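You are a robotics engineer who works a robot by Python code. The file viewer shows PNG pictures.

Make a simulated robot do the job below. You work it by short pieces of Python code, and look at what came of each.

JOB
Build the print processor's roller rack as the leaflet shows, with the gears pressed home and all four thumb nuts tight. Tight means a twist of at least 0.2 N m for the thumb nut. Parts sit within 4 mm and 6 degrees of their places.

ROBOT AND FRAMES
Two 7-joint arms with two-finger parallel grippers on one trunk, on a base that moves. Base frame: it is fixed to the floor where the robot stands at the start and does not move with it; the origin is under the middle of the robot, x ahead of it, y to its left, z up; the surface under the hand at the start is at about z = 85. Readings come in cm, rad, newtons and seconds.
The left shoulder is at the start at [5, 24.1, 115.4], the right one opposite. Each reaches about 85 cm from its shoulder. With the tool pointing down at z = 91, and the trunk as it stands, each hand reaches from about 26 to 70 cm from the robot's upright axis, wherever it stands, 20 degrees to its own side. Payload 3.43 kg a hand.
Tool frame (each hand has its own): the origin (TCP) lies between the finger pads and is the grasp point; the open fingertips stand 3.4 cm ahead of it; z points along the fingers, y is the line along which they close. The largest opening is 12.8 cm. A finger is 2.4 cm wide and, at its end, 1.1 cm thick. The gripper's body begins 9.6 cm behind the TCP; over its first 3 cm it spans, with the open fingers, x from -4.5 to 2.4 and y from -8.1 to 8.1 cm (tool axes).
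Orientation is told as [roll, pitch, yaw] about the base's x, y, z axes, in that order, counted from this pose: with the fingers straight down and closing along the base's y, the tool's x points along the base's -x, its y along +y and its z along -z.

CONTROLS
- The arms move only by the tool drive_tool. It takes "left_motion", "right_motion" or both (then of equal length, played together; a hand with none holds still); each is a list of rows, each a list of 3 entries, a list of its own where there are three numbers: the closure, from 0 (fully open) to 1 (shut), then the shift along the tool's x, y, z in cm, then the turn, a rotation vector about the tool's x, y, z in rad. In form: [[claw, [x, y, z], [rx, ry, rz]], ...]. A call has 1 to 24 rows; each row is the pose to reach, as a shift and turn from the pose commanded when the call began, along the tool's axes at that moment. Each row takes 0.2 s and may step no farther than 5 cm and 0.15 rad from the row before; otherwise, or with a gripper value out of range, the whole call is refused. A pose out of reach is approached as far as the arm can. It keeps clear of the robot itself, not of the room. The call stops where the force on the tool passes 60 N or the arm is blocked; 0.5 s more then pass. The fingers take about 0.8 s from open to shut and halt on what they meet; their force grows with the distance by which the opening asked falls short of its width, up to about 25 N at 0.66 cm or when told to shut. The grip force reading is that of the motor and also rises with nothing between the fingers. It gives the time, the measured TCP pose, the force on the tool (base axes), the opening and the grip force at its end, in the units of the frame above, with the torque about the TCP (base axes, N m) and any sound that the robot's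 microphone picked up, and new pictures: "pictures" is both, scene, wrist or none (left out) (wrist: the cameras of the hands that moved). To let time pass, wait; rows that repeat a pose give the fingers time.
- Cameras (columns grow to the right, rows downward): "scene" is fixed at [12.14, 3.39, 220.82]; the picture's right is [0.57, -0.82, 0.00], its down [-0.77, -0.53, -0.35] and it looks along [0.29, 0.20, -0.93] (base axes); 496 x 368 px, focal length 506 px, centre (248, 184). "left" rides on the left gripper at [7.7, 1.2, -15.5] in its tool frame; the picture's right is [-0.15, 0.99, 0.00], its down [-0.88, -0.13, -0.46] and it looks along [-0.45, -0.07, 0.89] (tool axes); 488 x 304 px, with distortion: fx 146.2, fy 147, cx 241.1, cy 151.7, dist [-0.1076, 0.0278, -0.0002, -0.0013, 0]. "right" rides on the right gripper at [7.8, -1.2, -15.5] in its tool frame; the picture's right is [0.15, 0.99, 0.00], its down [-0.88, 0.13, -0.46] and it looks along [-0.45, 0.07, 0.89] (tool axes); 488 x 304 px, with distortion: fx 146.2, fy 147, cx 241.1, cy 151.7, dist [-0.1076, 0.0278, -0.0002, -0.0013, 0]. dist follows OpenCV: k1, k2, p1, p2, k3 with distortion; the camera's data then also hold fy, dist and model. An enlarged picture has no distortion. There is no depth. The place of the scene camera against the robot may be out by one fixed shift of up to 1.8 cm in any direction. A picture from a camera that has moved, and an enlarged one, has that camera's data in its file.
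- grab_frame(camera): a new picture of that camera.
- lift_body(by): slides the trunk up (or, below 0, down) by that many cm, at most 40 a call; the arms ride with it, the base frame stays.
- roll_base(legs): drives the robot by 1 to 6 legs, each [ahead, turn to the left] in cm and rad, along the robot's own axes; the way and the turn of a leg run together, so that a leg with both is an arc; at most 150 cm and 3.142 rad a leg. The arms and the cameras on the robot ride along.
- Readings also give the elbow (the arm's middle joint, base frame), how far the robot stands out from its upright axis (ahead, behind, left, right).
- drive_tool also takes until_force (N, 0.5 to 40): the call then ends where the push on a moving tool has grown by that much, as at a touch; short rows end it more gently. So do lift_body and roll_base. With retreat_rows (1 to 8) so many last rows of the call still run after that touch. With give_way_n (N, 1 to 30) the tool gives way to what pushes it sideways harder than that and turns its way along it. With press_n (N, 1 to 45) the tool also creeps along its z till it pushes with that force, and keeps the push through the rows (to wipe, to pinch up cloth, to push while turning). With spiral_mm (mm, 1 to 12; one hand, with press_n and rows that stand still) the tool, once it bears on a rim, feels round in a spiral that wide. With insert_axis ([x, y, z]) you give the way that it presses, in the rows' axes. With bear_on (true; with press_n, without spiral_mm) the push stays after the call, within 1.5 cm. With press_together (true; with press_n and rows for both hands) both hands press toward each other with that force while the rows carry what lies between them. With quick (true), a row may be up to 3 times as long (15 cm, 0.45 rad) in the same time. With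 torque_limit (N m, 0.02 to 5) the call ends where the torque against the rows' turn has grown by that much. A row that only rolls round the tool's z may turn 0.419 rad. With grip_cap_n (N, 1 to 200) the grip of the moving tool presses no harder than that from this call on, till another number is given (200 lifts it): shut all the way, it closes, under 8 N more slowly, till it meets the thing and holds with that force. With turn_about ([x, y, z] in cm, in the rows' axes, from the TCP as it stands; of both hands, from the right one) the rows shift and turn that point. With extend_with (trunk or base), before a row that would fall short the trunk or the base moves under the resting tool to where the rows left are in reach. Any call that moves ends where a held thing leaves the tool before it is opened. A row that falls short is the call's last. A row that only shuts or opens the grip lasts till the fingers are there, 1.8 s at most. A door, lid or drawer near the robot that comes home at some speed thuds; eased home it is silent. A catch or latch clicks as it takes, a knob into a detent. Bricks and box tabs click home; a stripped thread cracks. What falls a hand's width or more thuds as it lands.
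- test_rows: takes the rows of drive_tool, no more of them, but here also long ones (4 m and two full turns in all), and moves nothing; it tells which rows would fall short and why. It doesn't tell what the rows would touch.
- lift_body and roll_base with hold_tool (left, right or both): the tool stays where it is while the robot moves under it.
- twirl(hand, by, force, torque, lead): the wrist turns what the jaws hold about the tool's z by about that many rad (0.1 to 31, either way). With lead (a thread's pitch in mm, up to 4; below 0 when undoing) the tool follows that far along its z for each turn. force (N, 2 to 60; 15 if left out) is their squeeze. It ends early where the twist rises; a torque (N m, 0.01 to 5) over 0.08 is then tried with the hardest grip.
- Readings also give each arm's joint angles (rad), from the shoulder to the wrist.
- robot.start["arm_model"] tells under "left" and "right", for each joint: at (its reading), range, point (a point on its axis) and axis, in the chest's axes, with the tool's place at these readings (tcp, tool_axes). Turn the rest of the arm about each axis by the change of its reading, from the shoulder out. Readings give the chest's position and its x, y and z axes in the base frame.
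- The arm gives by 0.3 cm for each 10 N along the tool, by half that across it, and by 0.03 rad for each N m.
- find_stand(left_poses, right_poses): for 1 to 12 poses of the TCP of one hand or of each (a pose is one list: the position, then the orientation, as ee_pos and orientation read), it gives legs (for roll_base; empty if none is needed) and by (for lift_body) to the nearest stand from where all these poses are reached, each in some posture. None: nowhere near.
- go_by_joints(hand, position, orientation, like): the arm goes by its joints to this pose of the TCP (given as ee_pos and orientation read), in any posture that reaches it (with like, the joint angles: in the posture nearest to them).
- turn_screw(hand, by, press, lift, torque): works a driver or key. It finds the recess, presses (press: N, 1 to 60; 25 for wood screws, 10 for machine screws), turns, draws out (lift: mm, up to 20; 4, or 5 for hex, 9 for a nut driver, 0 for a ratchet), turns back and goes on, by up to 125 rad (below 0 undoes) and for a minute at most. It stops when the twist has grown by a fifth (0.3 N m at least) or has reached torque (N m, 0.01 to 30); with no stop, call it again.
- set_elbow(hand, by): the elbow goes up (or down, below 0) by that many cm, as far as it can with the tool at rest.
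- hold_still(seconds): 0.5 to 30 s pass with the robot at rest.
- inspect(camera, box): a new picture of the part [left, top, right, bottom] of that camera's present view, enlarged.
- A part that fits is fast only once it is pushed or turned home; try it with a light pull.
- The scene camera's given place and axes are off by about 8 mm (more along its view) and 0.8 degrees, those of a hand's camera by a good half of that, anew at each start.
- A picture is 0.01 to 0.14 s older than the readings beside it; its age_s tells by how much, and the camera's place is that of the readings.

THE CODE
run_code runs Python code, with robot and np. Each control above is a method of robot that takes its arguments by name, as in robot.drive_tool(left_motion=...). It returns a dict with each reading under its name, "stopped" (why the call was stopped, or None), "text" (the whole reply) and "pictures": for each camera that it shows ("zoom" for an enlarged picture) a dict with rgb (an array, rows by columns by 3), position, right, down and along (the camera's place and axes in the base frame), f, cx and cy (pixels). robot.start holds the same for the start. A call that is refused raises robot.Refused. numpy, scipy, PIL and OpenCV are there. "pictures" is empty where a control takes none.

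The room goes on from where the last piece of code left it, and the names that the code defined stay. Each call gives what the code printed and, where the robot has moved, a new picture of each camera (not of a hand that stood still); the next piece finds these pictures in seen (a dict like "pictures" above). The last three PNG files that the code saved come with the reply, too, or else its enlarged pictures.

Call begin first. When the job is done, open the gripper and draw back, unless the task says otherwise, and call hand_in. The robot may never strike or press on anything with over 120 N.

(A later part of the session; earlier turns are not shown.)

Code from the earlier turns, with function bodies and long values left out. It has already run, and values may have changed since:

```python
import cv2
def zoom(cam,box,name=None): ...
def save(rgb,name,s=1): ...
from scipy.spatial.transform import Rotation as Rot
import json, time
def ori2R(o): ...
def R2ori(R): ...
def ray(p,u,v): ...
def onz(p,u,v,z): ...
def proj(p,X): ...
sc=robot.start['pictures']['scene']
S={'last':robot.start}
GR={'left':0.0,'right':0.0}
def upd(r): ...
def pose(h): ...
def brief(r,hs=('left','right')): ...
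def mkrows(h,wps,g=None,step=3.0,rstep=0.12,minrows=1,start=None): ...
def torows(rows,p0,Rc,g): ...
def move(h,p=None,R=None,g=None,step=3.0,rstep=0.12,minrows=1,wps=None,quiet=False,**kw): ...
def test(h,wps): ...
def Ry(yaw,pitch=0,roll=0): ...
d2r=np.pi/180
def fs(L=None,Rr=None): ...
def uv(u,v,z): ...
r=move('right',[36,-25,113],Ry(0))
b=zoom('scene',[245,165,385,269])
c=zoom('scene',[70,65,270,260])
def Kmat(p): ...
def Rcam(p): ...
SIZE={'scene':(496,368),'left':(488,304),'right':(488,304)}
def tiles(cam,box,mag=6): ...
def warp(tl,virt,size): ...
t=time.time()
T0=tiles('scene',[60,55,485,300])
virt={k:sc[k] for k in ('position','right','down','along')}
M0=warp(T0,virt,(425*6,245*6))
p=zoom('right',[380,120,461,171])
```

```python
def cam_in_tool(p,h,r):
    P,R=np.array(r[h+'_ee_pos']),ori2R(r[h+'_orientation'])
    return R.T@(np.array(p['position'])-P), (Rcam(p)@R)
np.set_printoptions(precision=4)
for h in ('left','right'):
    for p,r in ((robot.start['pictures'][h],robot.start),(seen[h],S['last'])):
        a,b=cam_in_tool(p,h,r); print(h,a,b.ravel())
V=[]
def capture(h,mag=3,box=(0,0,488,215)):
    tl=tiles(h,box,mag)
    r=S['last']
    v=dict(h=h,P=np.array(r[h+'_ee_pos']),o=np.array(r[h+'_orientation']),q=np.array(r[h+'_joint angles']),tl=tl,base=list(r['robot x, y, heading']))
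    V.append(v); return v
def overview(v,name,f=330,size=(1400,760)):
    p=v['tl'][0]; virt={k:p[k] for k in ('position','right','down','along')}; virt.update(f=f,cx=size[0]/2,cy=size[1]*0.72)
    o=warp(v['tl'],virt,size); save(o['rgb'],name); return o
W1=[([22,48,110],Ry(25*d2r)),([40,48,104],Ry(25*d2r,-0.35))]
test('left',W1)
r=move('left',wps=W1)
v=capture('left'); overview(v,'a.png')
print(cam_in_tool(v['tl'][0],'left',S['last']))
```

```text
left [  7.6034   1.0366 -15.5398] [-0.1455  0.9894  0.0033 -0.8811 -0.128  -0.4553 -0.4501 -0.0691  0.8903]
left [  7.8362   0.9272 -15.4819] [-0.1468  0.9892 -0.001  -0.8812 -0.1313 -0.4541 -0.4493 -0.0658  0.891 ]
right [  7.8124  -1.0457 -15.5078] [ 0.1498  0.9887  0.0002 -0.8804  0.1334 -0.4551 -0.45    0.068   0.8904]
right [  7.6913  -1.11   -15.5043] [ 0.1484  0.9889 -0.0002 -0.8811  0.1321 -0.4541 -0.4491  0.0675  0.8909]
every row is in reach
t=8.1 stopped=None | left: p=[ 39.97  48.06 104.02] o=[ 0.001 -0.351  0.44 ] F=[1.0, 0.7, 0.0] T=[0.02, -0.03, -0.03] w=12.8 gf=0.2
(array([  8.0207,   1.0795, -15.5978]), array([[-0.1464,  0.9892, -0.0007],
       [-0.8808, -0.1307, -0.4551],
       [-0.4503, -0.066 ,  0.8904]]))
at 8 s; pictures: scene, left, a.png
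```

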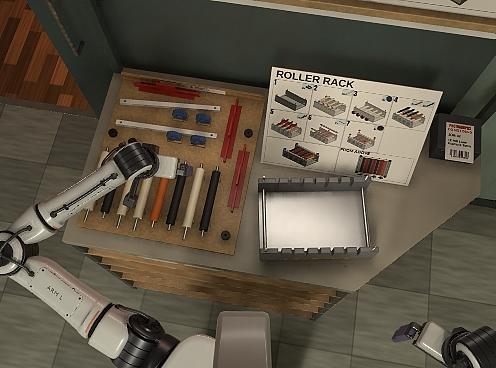

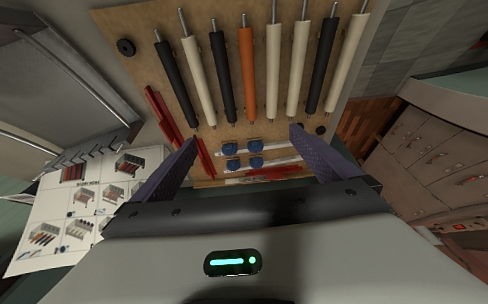

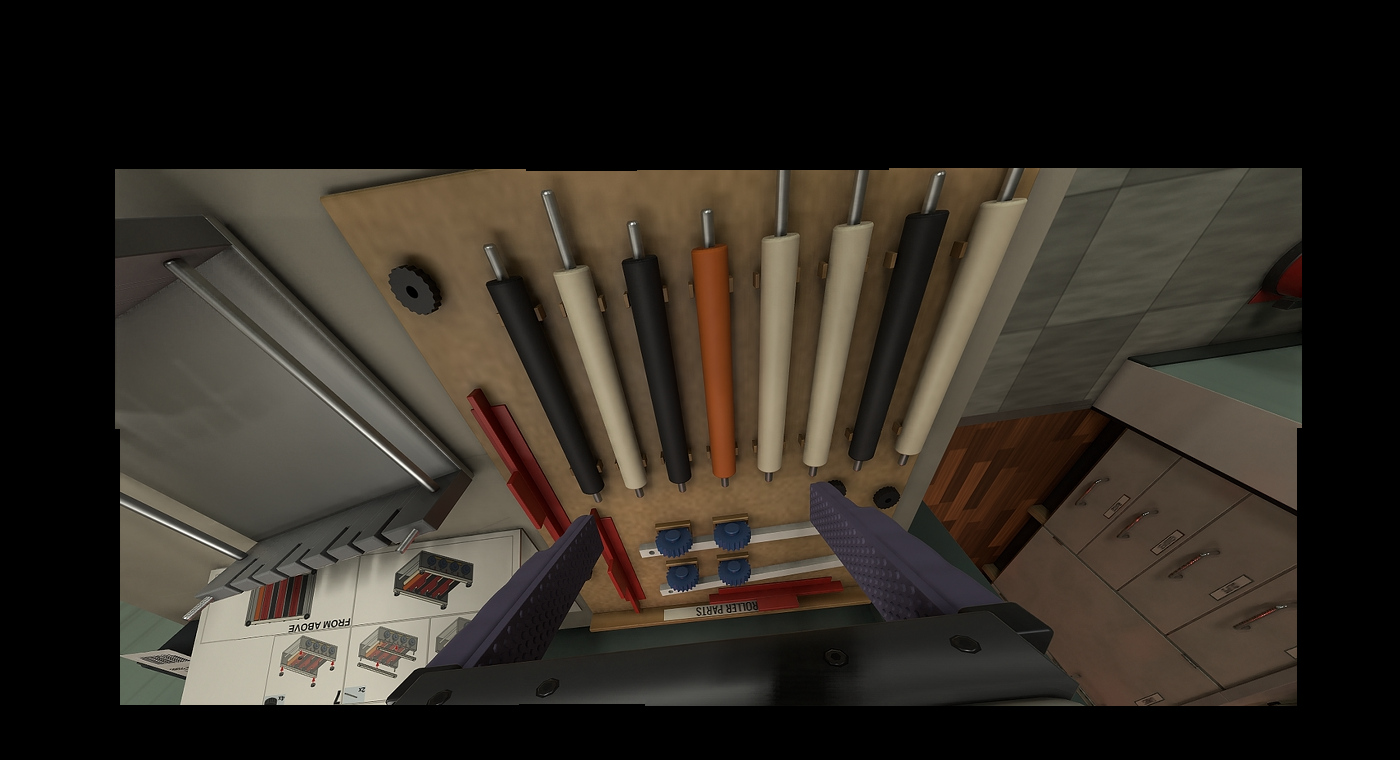

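```python
PL=[([45,45,102],Ry(60*d2r,-0.2)),([42,40,103],Ry(-5*d2r,-0.3,0.25)),([48,28,105],Ry(-10*d2r,-0.6)),([50,22,106],Ry(25*d2r,-0.7)),([50,25,104],Ry(-45*d2r,-0.1)),([52,35,103],Ry(-80*d2r,0.0))]
test('left',PL)
```

```text
every row is in reach
at 8 s; pictures: scene
```

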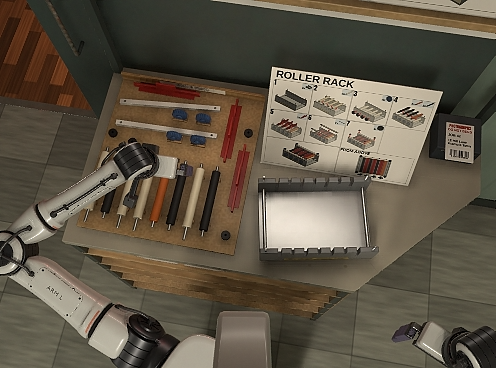

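```python
ims=[]
for i,w in enumerate(PL):
    r=move('left',*w)
    if r['stopped']: break
    v=capture('left'); o=overview(v,'t.png',f=200,size=(760,460)); ims.append(o['rgb'][90:])
    print(cam_in_tool(v['tl'][0],'left',S['last'])[0], v['q'])
save(np.vstack([np.hstack(ims[i:i+2]) for i in (0,2,4)]),'a.png')
import os; os.remove('t.png')
```

```text
t=9.9 stopped=None | left: p=[ 44.84  44.86 102.02] o=[ 0.004 -0.199  1.049] F=[0.4, -0.4, 0.4] T=[-0.01, 0.01, 0.0] w=12.8 gf=0.0
[  7.811    1.1185 -15.3937] [-0.443  2.164  0.367  1.747  1.873 -1.325  1.456]
t=12.4 stopped=None | left: p=[ 42.14  39.91 102.83] o=[ 0.251 -0.303 -0.095] F=[0.3, 0.5, -0.7] T=[-0.02, 0.02, -0.02] w=12.8 gf=0.1
[  7.6897   1.3013 -15.6035] [-0.23   2.037  0.34   2.131  1.613 -1.302  0.686]
t=13.9 stopped=None | left: p=[ 47.93  28.15 105.35] o=[ 0.001 -0.6   -0.173] F=[-0.7, 0.2, -1.1] T=[0.05, 0.0, -0.01] w=12.8 gf=0.1
[  7.8075   1.1327 -15.4331] [-0.391  2.1    0.534  2.176  1.587 -0.908  0.817]
t=15.6 stopped=None | left: p=[ 50.07  22.15 105.93] o=[-0.008 -0.702  0.444] F=[0.6, -0.8, -0.3] T=[-0.01, -0.04, -0.02] w=12.8 gf=0.1
[  7.8213   0.9231 -15.6591] [-0.696  2.546  0.869  2.114  1.401 -1.26   1.855]
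t=18.3 stopped=None | left: p=[ 49.8   24.75 103.87] o=[ 0.003 -0.096 -0.791] F=[0.4, 0.7, 0.6] T=[-0.02, 0.02, 0.02] w=12.8 gf=0.0
[  7.6934   1.2256 -15.4851] [-0.918  2.37   1.023  1.62   2.026 -1.401 -0.089]
t=20.0 stopped=None | left: p=[ 52.11  35.24 103.  ] o=[-0.005 -0.007 -1.394] F=[0.1, -0.6, 0.0] T=[0.02, 0.0, 0.01] w=12.8 gf=0.2
[  7.586    1.0329 -15.5488] [-0.976  2.314  0.984  1.37   1.984 -1.534 -0.977]
at 20 s; pictures: scene, left, a.png
```

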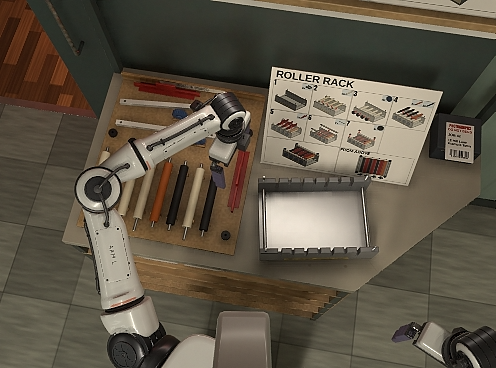

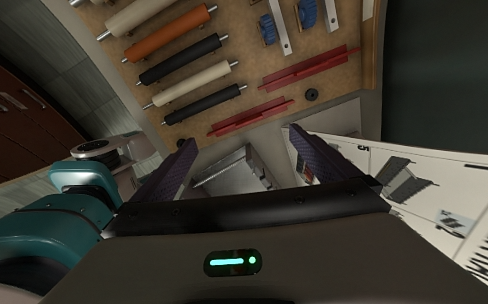

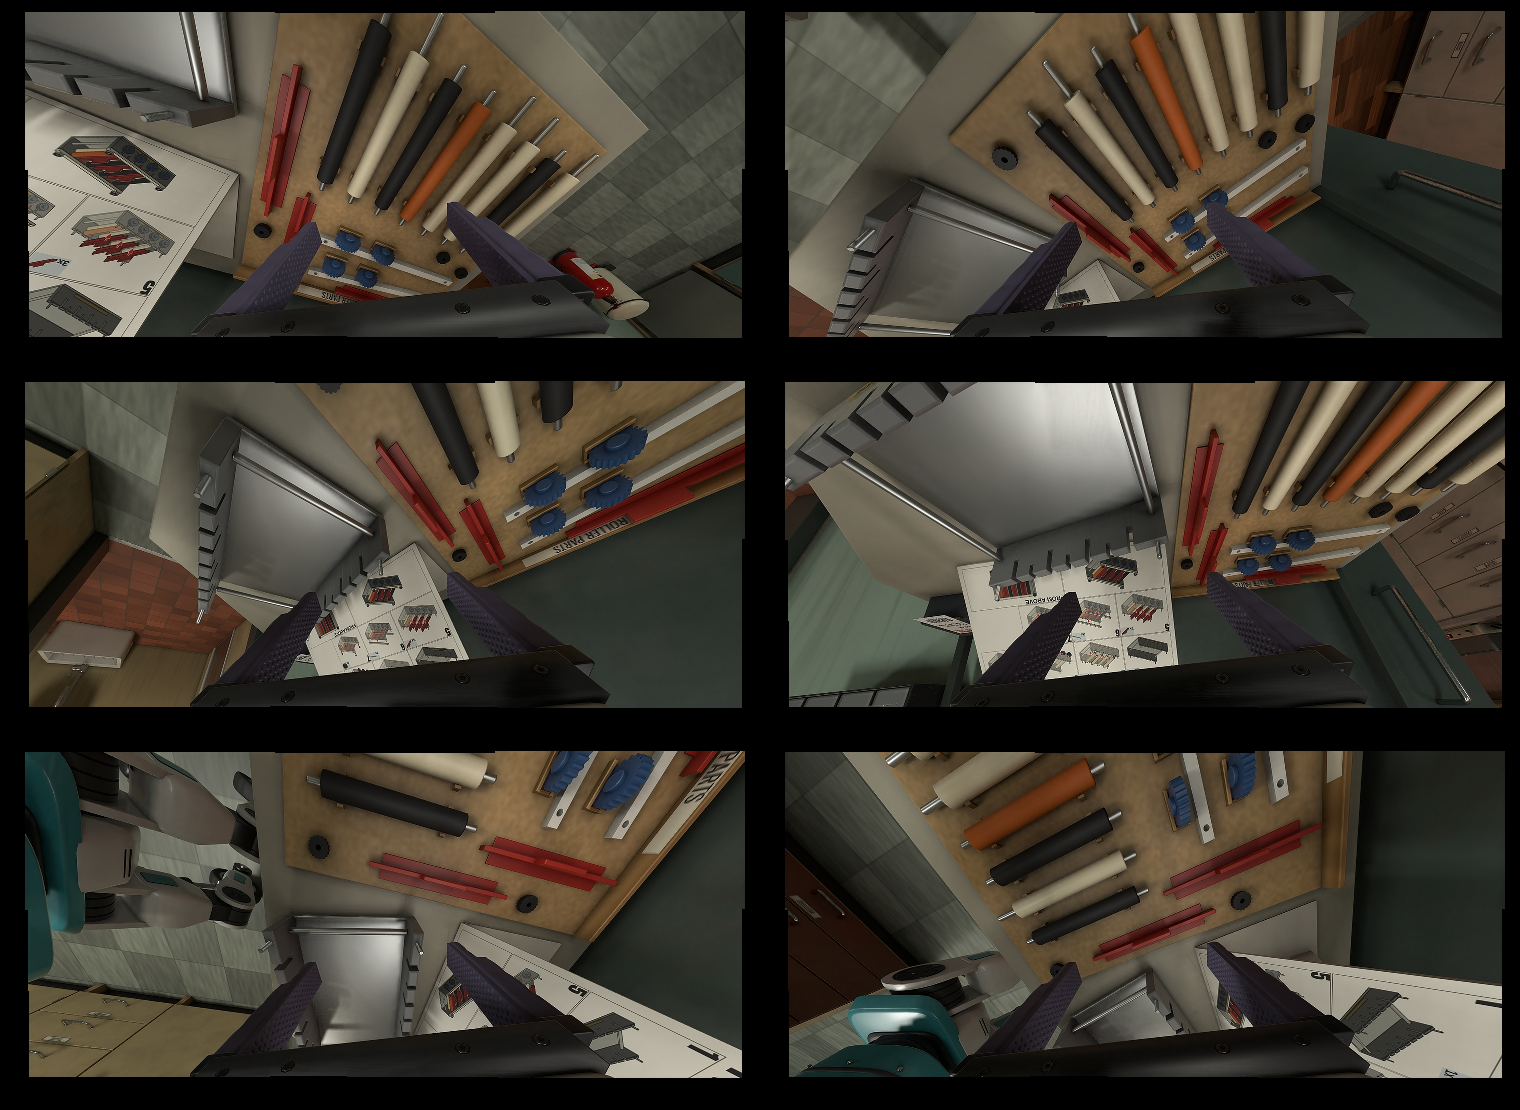

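```python
from scipy.optimize import least_squares
def onplane(p,u,v,O,n):
    o,d=ray(p,u,v); return o+d*((O-o)@n)/(d@n)
BL=onz(M0,722/.6,389/.6,85.2); BR=onz(M0,1255/.6,470/.6,85.2)
ex=(BR-BL)/np.linalg.norm(BR-BL); eh=np.cross([0,0,1],ex); eh/=np.linalg.norm(eh)
for tilt in range(20,75,5):
    ey=eh*np.cos(tilt*d2r)+np.array([0,0,1])*np.sin(tilt*d2r); n=np.cross(ex,ey)
    TL=onplane(M0,764/.6,43/.6,BL,n); TR=onplane(M0,1378/.6,132/.6,BL,n)
    print(tilt,(TL-BL)@ex,(TR-BR)@ex,(TL-BL)@ey,(TR-BR)@ey,TL,TR)
print(BL,BR,np.linalg.norm(BR-BL))
def ortho(tl,O,ex,ey,w,h,res):
    # image x along ex, image y along -ey (top = O+h*ey); res px per cm
    W,H=int(w*res),int(h*res); acc=np.zeros((H,W,3),np.float32); ws=np.zeros((H,W),np.float32)
    gx,gy=np.meshgrid(np.arange(W)/res,h-np.arange(H)/res)
    X=np.asarray(O)+gx[...,None]*np.asarray(ex)+gy[...,None]*np.asarray(ey)
    for p in tl:
        Y=(X-np.array(p['position']))@Rcam(p).T
        z=np.where(Y[...,2]>1e-3,Y[...,2],1e-3)
        u=(p['cx']+p['f']*Y[...,0]/z).astype(np.float32); v=(p['cy']+p['f']*Y[...,1]/z).astype(np.float32)
        im=np.asarray(p['rgb']); hh,ww=im.shape[:2]
        k=np.clip(np.minimum(np.minimum(u,ww-1-u),np.minimum(v,hh-1-v)),0,None)*(Y[...,2]>1e-3)
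        if k.max()<=0: continue
        a=cv2.remap(im,np.clip(u,-5,ww+5),np.clip(v,-5,hh+5),cv2.INTER_CUBIC,borderMode=cv2.BORDER_REPLICATE)
        acc+=a*k[...,None]; ws+=k
    return np.clip(acc/np.maximum(ws,1e-6)[...,None],0,255).astype(np.uint8), ws>0
E1=np.array([.906,.423,0]);E1/=np.linalg.norm(E1); E2=np.cross([0,0,1],E1)
OB=np.array(uv(40,54,85.8))
ims=[ortho(t,OB,-E2,E1,50,56,8)[0] for t in [T0]+[v['tl'] for v in V]]
save(np.vstack([np.hstack(ims[:4]),np.hstack(ims[4:8])]),'a.png')
```

```text
20 -0.932716534821346 5.540500499307272 28.290870093414643 28.08138512317702 [85.5569 45.6279 94.876 ] [106.5138   0.864   94.8044]
25 -0.8209973966576708 4.843906242605577 27.7999061110371 27.597419631693974 [84.3487 44.9328 96.9487] [104.9719   0.9052  96.8632]
30 -0.7122763772864362 4.165842897131748 27.531650225848253 27.33435964906944 [83.1729 44.2563 98.9658] [103.4711   0.9454  98.8672]
35 -0.6048235519217502 3.495530853830052 27.47562958643734 27.281938872906185 [ 82.0107  43.5877 100.9594] [101.9875   0.9851 100.8483]
40 -0.49698809625863066 2.8226738399620332 27.62968807182087 27.4381398831424 [ 80.8445  42.9167 102.96  ] [100.4982   1.025  102.8369]
45 -0.38709546914455045 2.1368178224052925 27.99978076134374 27.809001854692312 [ 79.656   42.233  104.9988] [ 98.9801   1.0656 104.8639]
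50 -0.2733414141964518 1.426688748585296 28.600545256394724 28.409200129161142 [ 78.4258  41.5252 107.1093] [ 97.4083   1.1077 106.9627]
55 -0.15366814679843804 0.6794175999521357 29.456754325522546 29.263503670553096 [ 77.1315  40.7806 109.3296] [ 95.7543   1.152  109.1713]
60 -0.025603757070161333 -0.12046621539231109 30.60592773802089 30.40938945891616 [ 75.7465  39.9838 111.7055] [ 93.9839   1.1993 111.5353]
65 0.11396373992020674 -0.9924526411125096 32.102643673204135 31.90135552217267 [ 74.237   39.1154 114.2949] [ 92.0539   1.251  114.1124]
70 0.26912518318663964 -1.9621786078479349 34.02554335890403 33.81792849186435 [ 72.559   38.15   117.1736] [ 89.9075   1.3085 116.9785]
[61.924 33.417 85.2  ] [80.2909 -5.4111 85.2   ] 42.953066737177544
at 20 s; pictures: a.png
```

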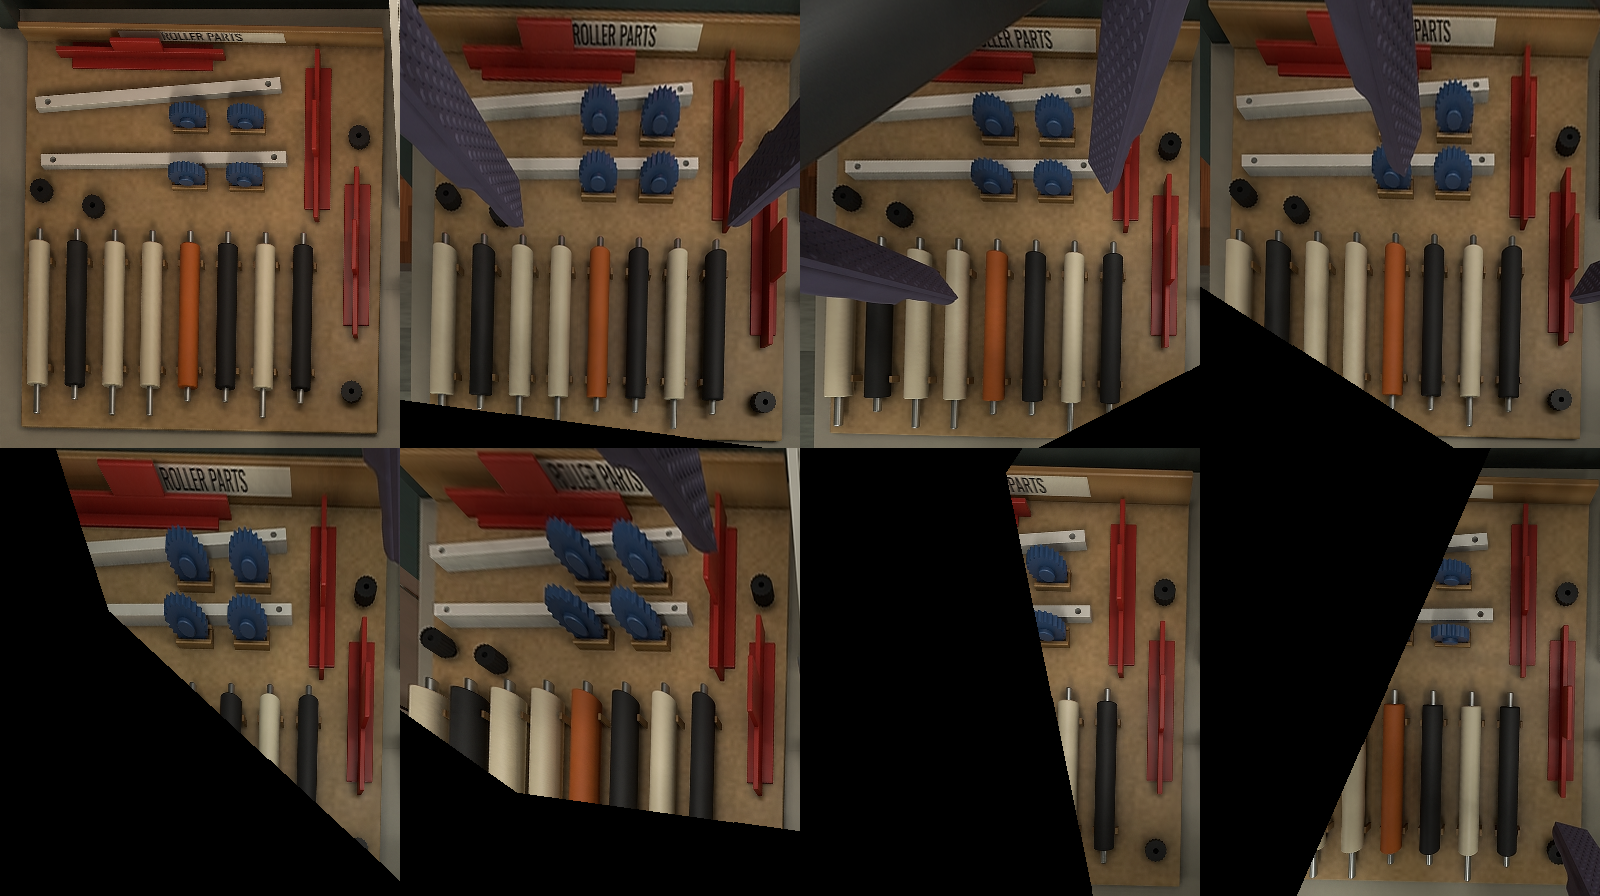

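```python
ey=eh*np.cos(59.3*d2r)+np.array([0,0,1])*np.sin(59.3*d2r)
PLN={'board':dict(O=OB,ex=-E2,ey=E1,w=50,h=56,res=20,half=18),'leaf':dict(O=BL-2*ex-2*ey,ex=ex,ey=ey,w=47,h=34,res=20,half=24)}
def prep(tl,name):
    P=PLN[name]; im,m=ortho(tl,P['O'],P['ex'],P['ey'],P['w'],P['h'],P['res'])
    g=np.log(im.astype(np.float32).mean(2)+5)
    f=cv2.GaussianBlur(im,(0,0),1.5).astype(np.float32)+1
    if name=='board':
        rg=f[...,0]/f[...,1]; gb=f[...,1]/f[...,2]
        m=m&(rg>1.12)&(rg<1.65)&(gb>1.35)&(gb<2.3)&(f[...,1]>30)
        m=cv2.erode(m.astype(np.uint8),np.ones((7,7)))>0
        mf=m.astype(np.float32)
        lo=cv2.GaussianBlur(g*mf,(0,0),5)/np.maximum(cv2.GaussianBlur(mf,(0,0),5),1e-3)
        hi=cv2.GaussianBlur(g*mf,(0,0),1.5)/np.maximum(cv2.GaussianBlur(mf,(0,0),1.5),1e-3)
        hp=np.clip(hi-lo,-0.06,0.06)*mf
    else:
        m=cv2.erode(m.astype(np.uint8),np.ones((9,9)))>0
        hp=(cv2.GaussianBlur(g,(0,0),1.2)-cv2.GaussianBlur(g,(0,0),6))*m
    return hp.astype(np.float32),m,im
REF={n:prep(T0,n) for n in PLN}
def keypts(name):
    hp,m,im=REF[name]; P=PLN[name]; hf=P['half']
    if name=='board':
        pts=[(x,y) for y in range(hf+2,hp.shape[0]-hf-2,14) for x in range(hf+2,hp.shape[1]-hf-2,14) if m[y-hf:y+hf+1,x-hf:x+hf+1].mean()>0.9]
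    else:
        mk=np.zeros(hp.shape,np.uint8); mk[110:-110,70:-70]=1
        pts=[tuple(int(a) for a in q[0]) for q in cv2.goodFeaturesToTrack(hp,300,0.02,14,mask=mk,blockSize=15)]
    return pts
KP={n:keypts(n) for n in PLN}; print({n:len(KP[n]) for n in KP})
def pix2X(name,x,y):
    P=PLN[name]; return P['O']+x/P['res']*P['ex']+(P['h']-y/P['res'])*P['ey']
def match(tl,name,sr=50,thr=0.6,tol=2.5):
    hp,m,im=prep(tl,name); rp=REF[name][0]; hf=PLN[name]['half']; out=[]
    hp=np.pad(hp,sr+hf+2)
    for i,(x,y) in enumerate(KP[name]):
        if not m[y,x]: continue
        t=rp[y-hf:y+hf+1,x-hf:x+hf+1]; o=sr+hf+2
        s=hp[y+o-hf-sr:y+o+hf+sr+1,x+o-hf-sr:x+o+hf+sr+1]
        c=np.nan_to_num(cv2.matchTemplate(s,t,cv2.TM_CCOEFF_NORMED)); _,mx,_,(a,b)=cv2.minMaxLoc(c)
        if mx<thr or mx>0.9999 or a in(0,2*sr) or b in (0,2*sr): continue
        da=0.5*(c[b,a-1]-c[b,a+1])/(c[b,a-1]-2*mx+c[b,a+1]-1e-9); db=0.5*(c[b-1,a]-c[b+1,a])/(c[b-1,a]-2*mx+c[b+1,a]-1e-9)
        out.append((i,x,y,x+a-sr+da,y+b-sr+db,mx))
    out=np.array(out)
    if len(out)<10: return np.zeros((0,6))
    Hm,inl=cv2.findHomography(out[:,1:3],out[:,3:5],cv2.RANSAC,tol)
    if Hm is None or inl.sum()<12: return np.zeros((0,6))
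    return out[inl.ravel()>0]
def toobs(tl,name,mm):
    p=tl[0]; C=np.array(p['position']); Rc=Rcam(p); res=[]
    for q in mm:
        d=Rc@(pix2X(name,q[3],q[4])-C); res.append((name,int(q[0]),d/np.linalg.norm(d)))
    return res
for v in V:
    v['obs']=[]
    for n in PLN:
        mm=match(v['tl'],n); v['obs']+=toobs(v['tl'],n,mm)
        print(n,len(mm),(mm[:,3:5]-mm[:,1:3]).mean(0)/20 if len(mm) else '',mm[:,5].mean() if len(mm) else '',end=' | ')
    print()
save(np.hstack([np.clip(REF['board'][0]*2500+128,0,255),np.clip(prep(V[0]['tl'],'board')[0]*2500+128,0,255)]),'a.png',0.7)
```

```text
{'board': 1364, 'leaf': 201}
board 574 [0.9391 1.3241] 0.8559360365003659 | leaf 41 [2.1702 0.9222] 0.9255454656554432 | 
board 607 [1.096  1.2819] 0.8666154298397423 | leaf 59 [1.9266 0.9294] 0.9316026305748244 | 
board 719 [0.6514 0.9685] 0.8649280951649821 | leaf 12 [1.3127 0.7505] 0.8450451493263245 | 
board 432 [0.6111 1.2902] 0.8732110910393573 | leaf 127 [1.4165 0.6382] 0.9038687775454183 | 
board 513 [0.7458 1.3986] 0.8637690764886362 | leaf 127 [0.9136 0.435 ] 0.9101274623645572 | 
board 437 [0.5379 0.9938] 0.8845300824473051 | leaf 24 [1.1444 0.8943] 0.8862337147196134 | 
board 502 [0.6259 0.8734] 0.881056729897085 | leaf 28 [1.88  1.145] 0.831076232450349 |
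at 20 s; pictures: a.png
```

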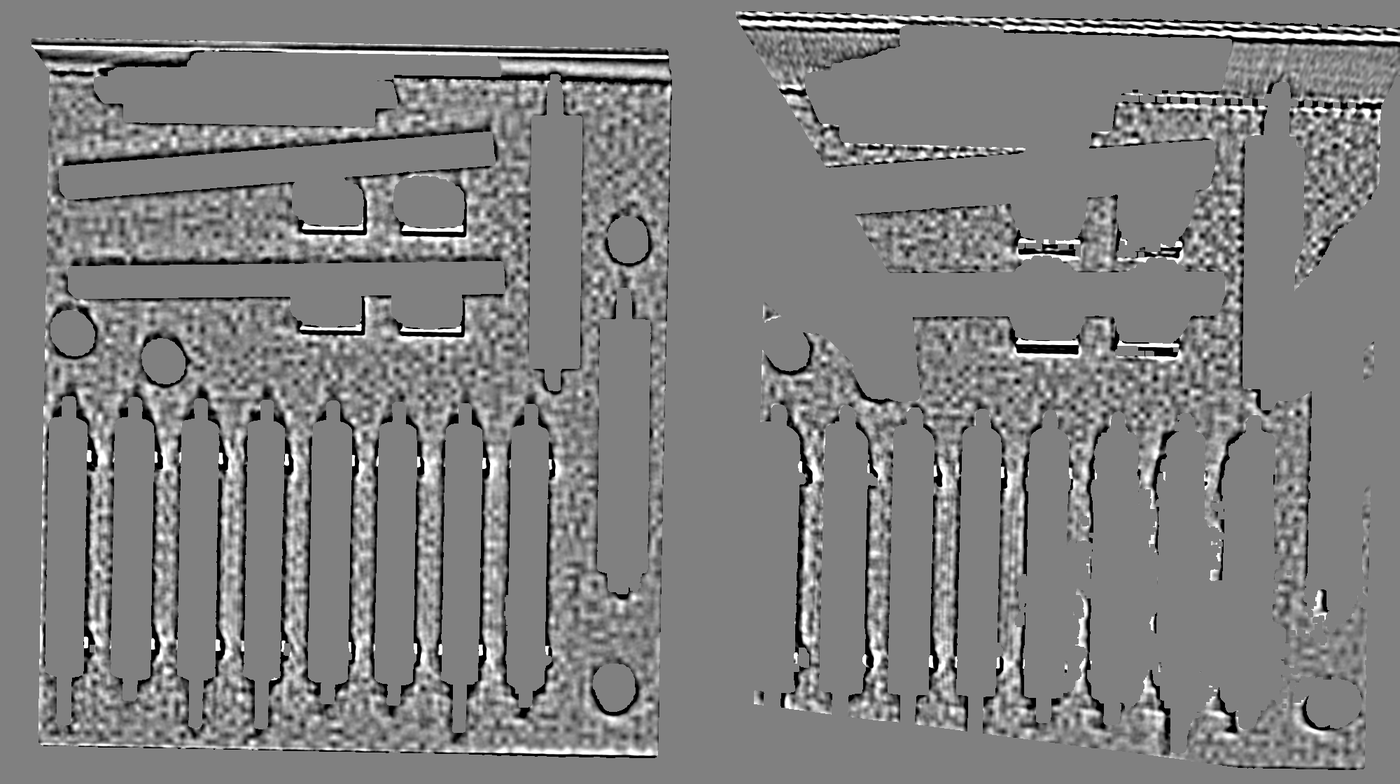

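```python
def T4(R,p):
    T=np.eye(4); T[:3,:3]=R; T[:3,3]=p; return T
def exp6(x): return T4(Rot.from_rotvec(x[3:6]).as_matrix(),x[:3])
def log6(T): return np.r_[T[:3,3],Rot.from_matrix(T[:3,:3]).as_rotvec()]
def Tcam(p): return T4(Rcam(p).T,np.array(p['position'],float))
inv=np.linalg.inv
Ts0=Tcam(T0[0])
KD={n:np.array([Ts0[:3,:3].T@(pix2X(n,x,y)-Ts0[:3,3]) for x,y in KP[n]]) for n in PLN}
nl0=np.cross(PLN['leaf']['ex'],PLN['leaf']['ey']); Ol0=pix2X('leaf',470,340)
def world_pts(xs,zb,xl):
    Ts=Ts0@exp6(xs); C=Ts[:3,3]; out={}
    d=KD['board']@Ts[:3,:3].T; out['board']=C+d*((zb-C[2])/d[:,2])[:,None]
    n=nl0+xl[0]*PLN['leaf']['ex']+xl[1]*PLN['leaf']['ey']; O=Ol0+xl[2]*nl0
    d=KD['leaf']@Ts[:3,:3].T; out['leaf']=C+d*(((O-C)@n)/(d@n))[:,None]
    return out
def pack(v,maxn=120):
    rs=np.random.RandomState(0); o={}
    for n in PLN:
        L=[q for q in v['obs'] if q[0]==n]
        if len(L)>maxn: L=[L[i] for i in rs.choice(len(L),maxn,replace=False)]
        if L: o[n]=(np.array([q[1] for q in L]),np.array([q[2] for q in L]))
    v['pk']=o
def vres(v,T,Wp):
    out=[]
    for n,(idx,d) in v['pk'].items():
        Y=(Wp[n][idx]-T[:3,3])@T[:3,:3]; Y/=np.linalg.norm(Y,axis=1)[:,None]
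        out.append((Y-d).ravel()/0.001)
    return np.concatenate(out)
NOM={'left':T4(Rcam(dict(right=[-0.1465,0.9892,0],down=[-0.881,-0.130,-0.455],along=[-0.450,-0.067,0.8905])).T,[7.7,1.2,-15.5]),
     'right':T4(Rcam(dict(right=[0.1465,0.9892,0],down=[-0.881,0.130,-0.455],along=[-0.450,0.067,0.8905])).T,[7.8,-1.2,-15.5])}
def Ttool(v,mode):
    if mode=='ee': return T4(ori2R(v['o']),v['P'])
    return Tcam(v['tl'][0])@inv(NOM[v['h']])
def BA(views,mode,sp=0.08,sr=0.002,verbose=True):
    for v in views: pack(v)
    def f(x):
        Wp=world_pts(x[:6],x[6],x[7:10]); R=[x[:3]/2,x[3:6]/0.03,x[10:13]/1,x[13:16]/0.02,x[16:19]/1,x[19:22]/0.02]
        for i,v in enumerate(views):
            e=x[22+6*i:28+6*i]; he=x[10:16] if v['h']=='left' else x[16:22]
            T=Ttool(v,mode)@exp6(e)@NOM[v['h']]@exp6(he)
            R+= [vres(v,T,Wp),e[:3]/sp,e[3:]/sr]
        return np.concatenate(R)
    x=np.zeros(22+6*len(views)); x[6]=85.8
    s=least_squares(f,x,loss='soft_l1',x_scale='jac'); x=s.x
    if verbose:
        cov=inv(s.jac.T@s.jac); sd=np.sqrt(np.diag(cov))
        print(mode,'cost',s.cost,'rms',np.sqrt(np.mean(s.fun**2)))
        print(' scene',x[:6],'sd',sd[:6]);print(' zb',x[6],sd[6],'leaf',x[7:10]); print(' L',x[10:16],'sd',sd[10:16]); print(' R',x[16:22],'sd',sd[16:22])
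        print(x[22:].reshape(-1,6))
    return x
xe=BA(V,'ee'); xc=BA(V,'cam')
```

```text
ee cost 319.70970567291647 rms 0.46801076168538486
 scene [ 0.8837 -0.0356  2.1133 -0.0074 -0.0028  0.0096] sd [0.1582 0.1112 0.5373 0.0006 0.0011 0.0028]
 zb 86.07705772415817 0.22036416029948958 leaf [-0.0148 -0.0113  1.8347]
 L [-0.0606  0.1279  0.2039 -0.0043 -0.0044  0.0018] sd [0.0742 0.1539 0.1711 0.001  0.0022 0.0022]
 R [ 0.  0. -0. -0.  0. -0.] sd [1.   1.   1.   0.02 0.02 0.02]
[[ 0.1081  0.0163 -0.0296 -0.0009  0.0025  0.0005]
 [-0.0412 -0.0316  0.0778 -0.0002 -0.0014  0.0009]
 [-0.0332  0.1365 -0.0771 -0.0003 -0.0007 -0.0004]
 [-0.0398 -0.0086  0.0447  0.0006 -0.0015 -0.0008]
 [ 0.0619 -0.0597  0.0237 -0.0008 -0.0001 -0.0018]
 [ 0.0691  0.1134  0.0099  0.0016  0.0006 -0.0004]
 [-0.1064 -0.113  -0.0518  0.0002  0.001   0.0023]]
cam cost 315.1309403272897 rms 0.46492570496114344
 scene [ 1.0556  0.0302  1.7422 -0.0072 -0.0036  0.0078] sd [0.1376 0.0976 0.4942 0.0006 0.001  0.0025]
 zb 86.00024199801824 0.18773065562522817 leaf [-0.0131 -0.0115  1.7493]
 L [-0.0214  0.1675  0.2079 -0.0029 -0.0031  0.0006] sd [0.0558 0.1302 0.1525 0.0009 0.002  0.002 ]
 R [ 0.  0.  0. -0.  0.  0.] sd [1.   1.   1.   0.02 0.02 0.02]
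[[-0.0844  0.0476  0.0204  0.0001  0.0014  0.0003]
 [-0.0048  0.0219 -0.0342 -0.0006 -0.0003 -0.    ]
 [ 0.0773 -0.1092 -0.0117  0.001  -0.0001  0.0005]
 [-0.0426 -0.0694 -0.0045 -0.0006  0.0008 -0.0008]
 [ 0.0327  0.0223  0.1445  0.     -0.0004  0.0001]
 [ 0.0399  0.0129 -0.0172  0.0003 -0.0003 -0.0008]
 [-0.0235  0.0211 -0.026  -0.0001 -0.0009  0.0008]]
at 20 s; pictures: none, as the robot has not moved
```

```python
AM=robot.start['arm_model']
def FK(h,q,chest=(0,0,115.4),Rch=np.eye(3)):
    m=AM[h]; T=np.eye(4)
    for i in range(7):
        a=np.array(m['axis'][i],float); a/=np.linalg.norm(a); p=np.array(m['point'][i])
        R=Rot.from_rotvec(a*(q[i]-m['at'][i])).as_matrix(); T=T@T4(R,p-R@p)
    U,_,Vt=np.linalg.svd(np.array(m['tool_axes']).T)
    return T4(Rch,chest)@T@T4(U@Vt,m['tcp'])
x=BA(V,'cam',sp=0.15,sr=0.003,verbose=False)
for i,v in enumerate(V):
    Tt=Ttool(v,'cam')@exp6(x[22+6*i:28+6*i]); Tf=FK('left',v['q']); Te=Ttool(v,'ee'); Tc=Ttool(v,'cam')
    print(i,'ee-true',Te[:3,3]-Tt[:3,3],'cam-true',Tc[:3,3]-Tt[:3,3],'fk-true',Tf[:3,3]-Tt[:3,3],'ee-cam',Te[:3,3]-Tc[:3,3],'fk-ee',Tf[:3,3]-Te[:3,3])
print(S['last']['text'])
for k in range(3):
    r=upd(robot.hold_still(seconds=0.5)); p=robot.grab_frame(camera='left')['pictures']['left']
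    print(r['left_ee_pos'],r['left_orientation'],p['position'],p['along'],r['chest position'],r['robot x, y, heading'])
```

```text
0 ee-true [ 0.206   0.1371 -0.0003] cam-true [-0.0477 -0.0995 -0.0157] fk-true [ 0.0399  0.0735 -0.0338] ee-cam [0.2538 0.2366 0.0154] fk-ee [-0.1662 -0.0636 -0.0335]
1 ee-true [-0.0295  0.0801  0.061 ] cam-true [ 0.0311 -0.0167 -0.0374] fk-true [0.0424 0.0282 0.1232] ee-cam [-0.0607  0.0968  0.0984] fk-ee [ 0.072  -0.052   0.0622]
2 ee-true [ 0.0907 -0.0035 -0.11  ] cam-true [0.089  0.0884 0.0335] fk-true [0.0659 0.1138 0.1072] ee-cam [ 0.0018 -0.0919 -0.1435] fk-ee [-0.0249  0.1173  0.2172]
3 ee-true [0.0107 0.1583 0.0207] cam-true [-0.0223  0.0805 -0.036 ] fk-true [0.0537 0.1406 0.0733] ee-cam [0.033  0.0778 0.0567] fk-ee [ 0.043  -0.0177  0.0526]
4 ee-true [0.0142 0.2623 0.0654] cam-true [-0.0504 -0.0381  0.126 ] fk-true [0.0474 0.1483 0.0236] ee-cam [ 0.0646  0.3004 -0.0606] fk-ee [ 0.0332 -0.114  -0.0418]
5 ee-true [ 0.0204 -0.0211 -0.0082] cam-true [ 0.0223 -0.0324 -0.0189] fk-true [0.0951 0.1231 0.0804] ee-cam [-0.0019  0.0113  0.0107] fk-ee [0.0746 0.1442 0.0886]
6 ee-true [ 0.141   0.1482 -0.0766] cam-true [-0.0323  0.0158 -0.0308] fk-true [ 0.1345  0.0846 -0.0796] ee-cam [ 0.1733  0.1324 -0.0458] fk-ee [-0.0066 -0.0636 -0.003 ]
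time_s: 20.0
left_ee_pos: [52.11, 35.24, 103.0]
left_orientation: [-0.005, -0.007, -1.394]
left_wrist_force: [0.1, -0.6, 0.0]
left_torque: [0.02, 0.0, 0.01]
left_gripper_width: 12.8
left_gripper_force: 0.2
left_joint angles: [-0.976, 2.314, 0.984, 1.37, 1.984, -1.534, -0.977]
left_elbow: [24.13, 46.04, 127.04]
right_ee_pos: [35.97, -24.99, 113.02]
right_orientation: [0.0, -0.001, -0.002]
right_wrist_force: [-0.4, 0.6, 0.5]
right_torque: [0.02, 0.02, 0.0]
right_gripper_width: 12.8
right_gripper_force: 0.1
right_joint angles: [2.161, 0.977, -1.562, 1.951, -1.059, 1.897, -2.08]
right_elbow: [20.71, -48.53, 125.89]
left joints allow a turn about the tool's z of: [2.094, -4.014]
trunk travel left (down, up): [-32.5, 7.6]
robot x, y, heading: [0.22, -0.36, 0.003]
stands out: [60.3, 28.0, 52.8, 54.8]
chest position: [0.07, -0.05, 115.49]
chest axes: [[1.0, 0.0, 0.0001], [0.0, 1.0, 0.0001], [-0.0001, -0.0001, 1.0]]
[52.13, 35.23, 103.0] [-0.004, -0.007, -1.392] [ 51.84  42.99 118.49] [ 0.0099 -0.4608 -0.8875] [0.08, -0.04, 115.49] [0.22, -0.36, 0.003]
[52.13, 35.22, 103.01] [-0.004, -0.007, -1.392] [ 51.85  42.98 118.5 ] [ 0.0099 -0.4608 -0.8875] [0.08, -0.04, 115.49] [0.22, -0.36, 0.003]
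[52.13, 35.22, 103.0] [-0.005, -0.004, -1.393] [ 51.85  42.98 118.49] [ 0.0098 -0.4608 -0.8875] [0.08, -0.04, 115.49] [0.22, -0.36, 0.003]
at 22 s; pictures: scene
```

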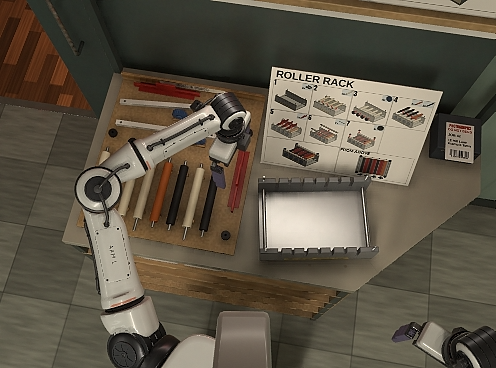

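```python
LOG=[]
CH={'p':[np.array(robot.start['chest position']),np.array([-0.08,0.02,115.42]),np.array([0.,0,115.4]),np.array([0.,0,115.4])],'trav':7.6}
def chest_est():
    r=S['last']; tr=r['trunk travel left (down, up)'][1]
    if abs(tr-CH['trav'])>0.15 or CH.get('reset'): CH['p']=[]; CH['trav']=tr; CH['reset']=False
    c=np.array(r['chest position'],float)
    if not CH['p'] or np.abs(CH['p'][-1]-c).max()>0.025: CH['p'].append(c)
    U,_,Vt=np.linalg.svd(np.array(r['chest axes']).T)
    return np.mean(CH['p'],0),U@Vt
def measure(h,pic=None):
    r=S['last']
    if pic is None: pic=robot.grab_frame(camera=h)['pictures'][h]
    Tc=Tcam(pic)@inv(NOM[h]); Te=T4(ori2R(r[h+'_orientation']),r[h+'_ee_pos']); c,Rch=chest_est(); Tf=FK(h,r[h+'_joint angles'],c,Rch)
    LOG.append(dict(h=h,Tc=Tc,Te=Te,Tf=Tf,cam=Tcam(pic),n=len(CH['p'])))
    wf=1.0 if len(CH['p'])>3 else 0.5
    p=(Tc[:3,3]+Te[:3,3]+wf*(Tf[:3,3]-FKB[h]))/(2+wf)
    return T4(Tc[:3,:3],p)
FKB={'left':np.zeros(3),'right':np.zeros(3)}
CMD={h:measure(h) for h in ('left','right')}; NC={'left':1,'right':1}; MEAS=dict(CMD)
def pose(h): return CMD[h][:3,3].copy(),CMD[h][:3,:3].copy()
def after(h,pred,reset):
    m=measure(h); MEAS[h]=m
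    if pred is not None:
        dp=m[:3,3]-pred[:3,3]; dr=Rot.from_matrix(m[:3,:3]@pred[:3,:3].T).as_rotvec(); LOG[-1]['dp']=dp; LOG[-1]['dr']=dr
        S['err']=(dp,dr)
    if reset or pred is None: CMD[h]=m; NC[h]=1; return
    F=np.linalg.norm(S['last'][h+'_wrist_force'])
    if F>5: CMD[h]=pred; return
    if np.linalg.norm(dp)>0.45 or np.linalg.norm(dr)>0.03: print('   !! off the aim',dp,dr); CMD[h]=m; NC[h]=1; return
    NC[h]+=1; k=max(1/NC[h],0.25)
    CMD[h]=T4(Rot.from_rotvec(dr*0.5).as_matrix()@pred[:3,:3],pred[:3,3]+k*dp)
def yawof(R): return R2ori(R)[2]/d2r
def show(h,r):
    m=MEAS[h]; e=S.get('err',(0,0))
    print(f"t={r.get('time_s')} {h} stop={r['stopped']} p={m[:3,3].round(2)} o={(R2ori(m[:3,:3])/d2r).round(2)} err={np.round(e[0],2)} {np.round(np.array(e[1])/d2r,2)} F={r[h+'_wrist_force']} T={r[h+'_torque']} w={r[h+'_gripper_width']} gf={r[h+'_gripper_force']}")
    for l in r['text'].split('\n'):
        k=l.split(':')[0]
        if (k not in S['keys'] and not l.startswith('at ') and 'allow a turn' not in l and k!='stopped'): print('   >>',l)
S['keys']=set(robot.start.keys())
def move(h,p=None,R=None,g=None,step=3.0,rstep=0.12,minrows=1,wps=None,quiet=False,hold=0,check=True,**kw):
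    if g is not None: GR[h]=g
    if wps is None: wps=[(p,R)]
    rows=mkrows(h,wps,step=step,rstep=rstep,minrows=minrows); rows+= [rows[-1]]*hold
    if check and len(rows)>3:
        p0,Rc=pose(h); pp,Rp=p0,Rc; L=[]
        for a,b in wps:
            pp=pp if a is None else np.array(a,float); Rp=Rp if b is None else b; L.append((pp,Rp))
        tr=robot.test_rows(**{h+'_motion':torows(L,p0,Rc,GR[h])})
        if 'every row is in reach' not in tr['text']: raise RuntimeError('not moved: '+tr['text'])
    while rows:
        ch,rows=rows[:24],rows[24:]
        p0,Rc=pose(h)
        r=upd(robot.drive_tool(**{h+'_motion':torows(ch,p0,Rc,GR[h])},**kw))
        after(h,T4(ch[-1][1],ch[-1][0]),bool(r['stopped']) or any(k in kw for k in('press_n','give_way_n')))
        if r['stopped']: break
    if not quiet or r['stopped']: show(h,r)
    return r
def capture(h,mag=3,box=(0,0,488,215)):
    tl=tiles(h,box,mag); r=S['last']
    v=dict(h=h,P=np.array(r[h+'_ee_pos']),o=np.array(r[h+'_orientation']),q=np.array(r[h+'_joint angles']),tl=tl,Tm=MEAS[h].copy(),Tcmd=CMD[h].copy())
    V.append(v); return v
r=move('left',[40,48,106],Ry(0))
PR=[([48,-5,108],Ry(25*d2r,-0.6)),([55,0,106],Ry(60*d2r,-0.5)),([45,12,106],Ry(70*d2r,-0.3)),([52,8,106],Ry(10*d2r,-0.7,0.2)),([50,5,105],Ry(100*d2r,-0.1))]
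test('right',PR)
```

```text
t=24.4 left stop=None p=[ 40.05  47.95 105.95] o=[0.17 0.12 0.04] err=[ 0.05 -0.05 -0.05] [0.17 0.12 0.04] F=[0.7, 0.5, 0.7] T=[0.01, 0.03, 0.0] w=12.8 gf=0.1
right hand would fall short: row 2, 3, 5 (row 2: joint 7 at its end (1 is at the shoulder); short by 0.8 cm and 0.052 rad; another posture of the arm reaches the last pose; with extend_with the robot looks for a place from which the rows are in reach)
at 24 s; pictures: scene, left
```

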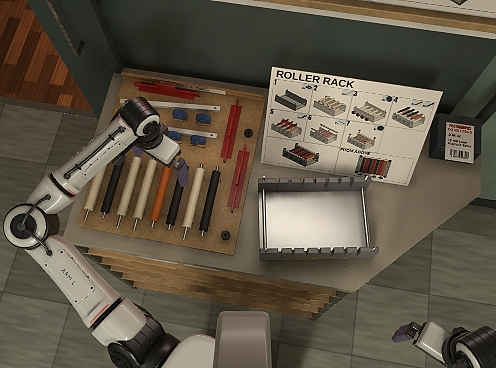

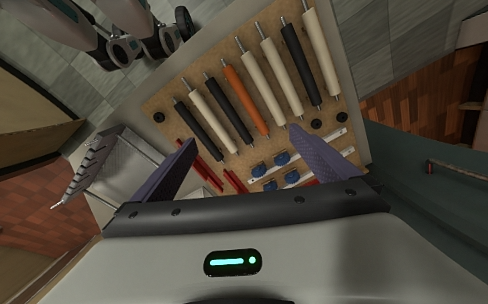

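```python
v=capture('left')
PR=[([48,-5,108],Ry(25*d2r,-0.6)),([52,8,106],Ry(10*d2r,-0.7,0.2)),([45,14,106],Ry(40*d2r,-0.35)),([48,14,106],Ry(-50*d2r,-0.1)),([50,6,106],Ry(-10*d2r,-0.45))]
ims=[]
for w in PR:
    r=move('right',*w)
    if r['stopped']: break
    v=capture('right'); o=overview(v,'a.png',f=200,size=(760,460)); ims.append(o['rgb'][90:])
ims.append(ims[0]*0)
save(np.vstack([np.hstack(ims[i:i+2]) for i in (0,2,4)]),'a.png')
r=move('right',[36,-25,110],Ry(0))
```

```text
t=26.5 right stop=None p=[ 47.68  -4.98 107.86] o=[  0.13 -34.15  25.25] err=[-0.32  0.02 -0.14] [-0.    0.25  0.32] F=[0.8, 0.4, 0.5] T=[0.0, 0.02, 0.0] w=12.8 gf=0.1
t=28.0 right stop=None p=[ 52.04   8.12 105.98] o=[ 11.29 -39.97  10.1 ] err=[ 0.04  0.12 -0.02] [-0.15  0.11 -0.01] F=[-0.1, -0.7, 1.0] T=[0.01, 0.0, 0.01] w=12.8 gf=0.0
t=29.4 right stop=None p=[ 44.87  14.06 106.17] o=[  0.32 -20.01  39.75] err=[-0.13  0.06  0.17] [ 0.2   0.22 -0.14] F=[1.0, 0.3, 0.1] T=[-0.01, 0.0, 0.03] w=12.8 gf=0.1
Traceback (most recent call last):
  File "code17", line 5, in <module>
    r=move('right',*w)
  File "code16", line 49, in move
    if 'every row is in reach' not in tr['text']: raise RuntimeError('not moved: '+tr['text'])
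                                                  ^^^^^^^^^^^^^^^^^^^^^^^^^^^^^^^^^^^^^^^^^^^^
RuntimeError: not moved: right hand would fall short: row 1 (row 1: the arm would meet the robot's body; short by 1.0 cm and 0.506 rad; no clear posture reaches the last pose from here; it does with the base 10.0 cm ahead and 0.0 to the left; it does with the tool turned by [0.262, -0.017, 0.017] rad about the base axes; with extend_with the robot looks for a place from which the rows are in reach)
at 29 s; pictures: scene, right, a.png
```

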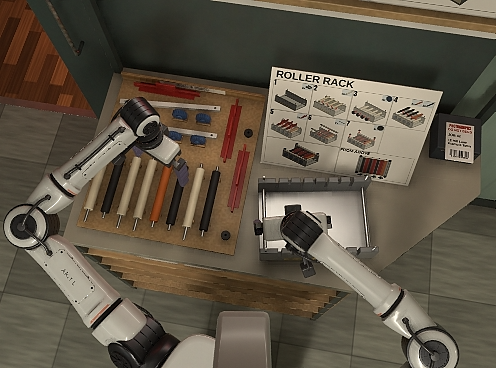

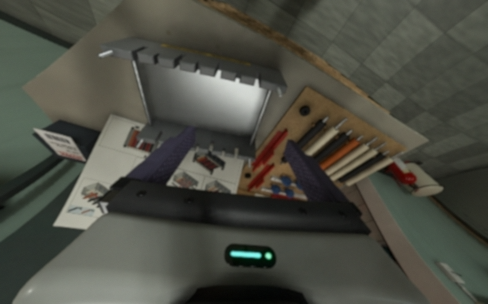

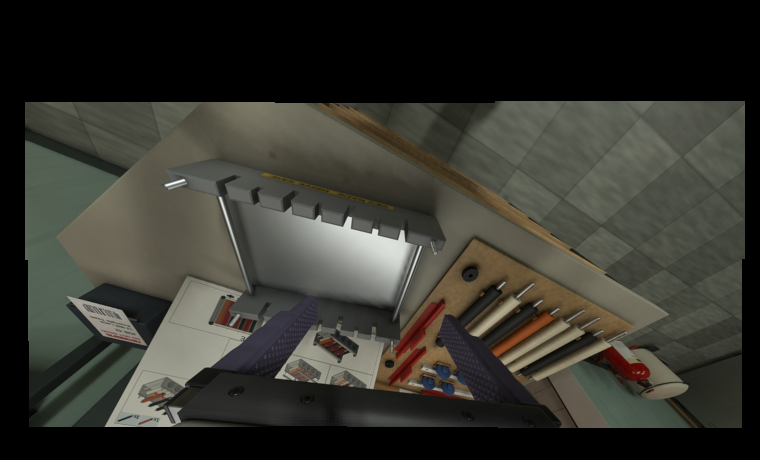

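```python
for w in [([50,6,106],Ry(-10*d2r,-0.45)),([52,-8,105],Ry(-30*d2r,-0.1))]:
    try:
        r=move('right',*w); v=capture('right')
    except RuntimeError as e: print(e)
r=move('right',[36,-25,110],Ry(0))
for v in V:
    if 'obs' in v: continue
    v['obs']=[]
    for n in PLN:
        mm=match(v['tl'],n,sr=60); v['obs']+=toobs(v['tl'],n,mm)
        print(v['h'],n,len(mm),end=' | ')
    print()
for h in ('left','right'):
    L=[l for l in LOG if l['h']==h]
    d=np.array([log6(inv(l['Te'])@l['Tc']) for l in L]); print(h,'cam vs ee',d.mean(0),d.std(0))
    d=np.array([np.r_[l['Tf'][:3,3]-l['Te'][:3,3],Rot.from_matrix(l['Tf'][:3,:3]@l['Tc'][:3,:3].T).as_rotvec()] for l in L]); print(h,'fk vs ee',d.mean(0),d.std(0))
def Ttool(v,mode):
    Tc=Tcam(v['tl'][0])@inv(NOM[v['h']])
    if 'Tm' in v: return v['Tm']
    Tc[:3,3]=(Tc[:3,3]+v['P']+FK(v['h'],v['q'])[:3,3])/3
    return Tc
xb=BA([v for v in V if v['obs']],'fused',sp=0.05,sr=0.0005)
```

```text
t=31.5 right stop=None p=[ 50.09   5.96 106.08] o=[  0.12 -25.92 -10.11] err=[ 0.09 -0.04  0.08] [ 0.08 -0.15 -0.05] F=[0.9, 0.1, -0.4] T=[0.01, -0.02, 0.01] w=12.8 gf=0.0
t=32.9 right stop=None p=[ 52.15  -8.1  104.93] o=[  0.19  -5.64 -30.07] err=[ 0.15 -0.1  -0.07] [ 0.21 -0.01 -0.06] F=[0.1, 0.7, -0.4] T=[0.04, 0.02, -0.02] w=12.8 gf=0.1
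t=34.9 right stop=None p=[ 35.9  -25.06 110.12] o=[ 0.26 -0.26  0.34] err=[-0.1  -0.06  0.12] [ 0.26 -0.26  0.34] F=[0.1, 0.1, 0.5] T=[-0.01, 0.01, -0.02] w=12.8 gf=0.0
left board 519 | left leaf 0 | 
right board 335 | right leaf 102 | 
right board 358 | right leaf 143 | 
right board 394 | right leaf 56 | 
right board 330 | right leaf 68 | 
right board 18 | right leaf 95 | 
left cam vs ee [-0.0357 -0.1349 -0.0006 -0.0003 -0.0019 -0.    ] [0.0676 0.0554 0.0403 0.0006 0.     0.0007]
left fk vs ee [-0.0106 -0.0667  0.01    0.0007  0.0002 -0.0006] [0.0374 0.0363 0.0187 0.0004 0.0003 0.0012]
right cam vs ee [-0.0519  0.1578 -0.0543 -0.0008 -0.0012 -0.0009] [0.0643 0.0491 0.1005 0.0014 0.001  0.0011]
right fk vs ee [ 0.0123 -0.013   0.0439  0.      0.0017 -0.0003] [0.0679 0.0574 0.0902 0.0008 0.001  0.0016]
fused cost 579.0807730519941 rms 0.4570336043581656
 scene [ 1.0752  0.036   1.9187 -0.0066 -0.0039  0.0071] sd [0.063  0.0674 0.1803 0.0004 0.0004 0.0008]
 zb 86.06119427869524 0.0781194420453073 leaf [-0.0121 -0.0119  1.7209]
 L [-0.0713  0.1797  0.2175 -0.0031 -0.0024  0.0004] sd [0.0345 0.0598 0.0677 0.0003 0.0006 0.0006]
 R [ 0.1438  0.0689 -0.2931 -0.001  -0.0044  0.0034] sd [0.0502 0.0635 0.0707 0.0005 0.0007 0.0006]
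[[ 0.0235  0.0105 -0.0279 -0.      0.0009  0.    ]
 [-0.0068  0.0069  0.0364 -0.0003 -0.0003 -0.0003]
 [ 0.022  -0.012  -0.0107  0.0005  0.      0.0002]
 [-0.019  -0.016   0.0478 -0.0009  0.0006 -0.0006]
 [ 0.0136 -0.0207  0.0738 -0.0001 -0.0002  0.0002]
 [ 0.0342  0.0654  0.0139  0.0001 -0.     -0.001 ]
 [-0.0319 -0.0212 -0.0698  0.0001 -0.0001  0.0004]
 [-0.0415  0.0085 -0.0846  0.0003 -0.0004  0.0012]
 [ 0.0091  0.0337 -0.0121 -0.0002  0.0001  0.0002]
 [-0.0147 -0.0341  0.0111  0.001  -0.0003  0.0001]
 [-0.0018  0.0339  0.0309 -0.0004  0.001  -0.0017]
 [ 0.0003 -0.0094 -0.0041  0.     -0.0005 -0.    ]
 [ 0.007  -0.0197 -0.0246 -0.      0.0001  0.0003]]
at 35 s; pictures: scene, right, 263_zoom.png, 264_zoom.png, 265_zoom.png
```

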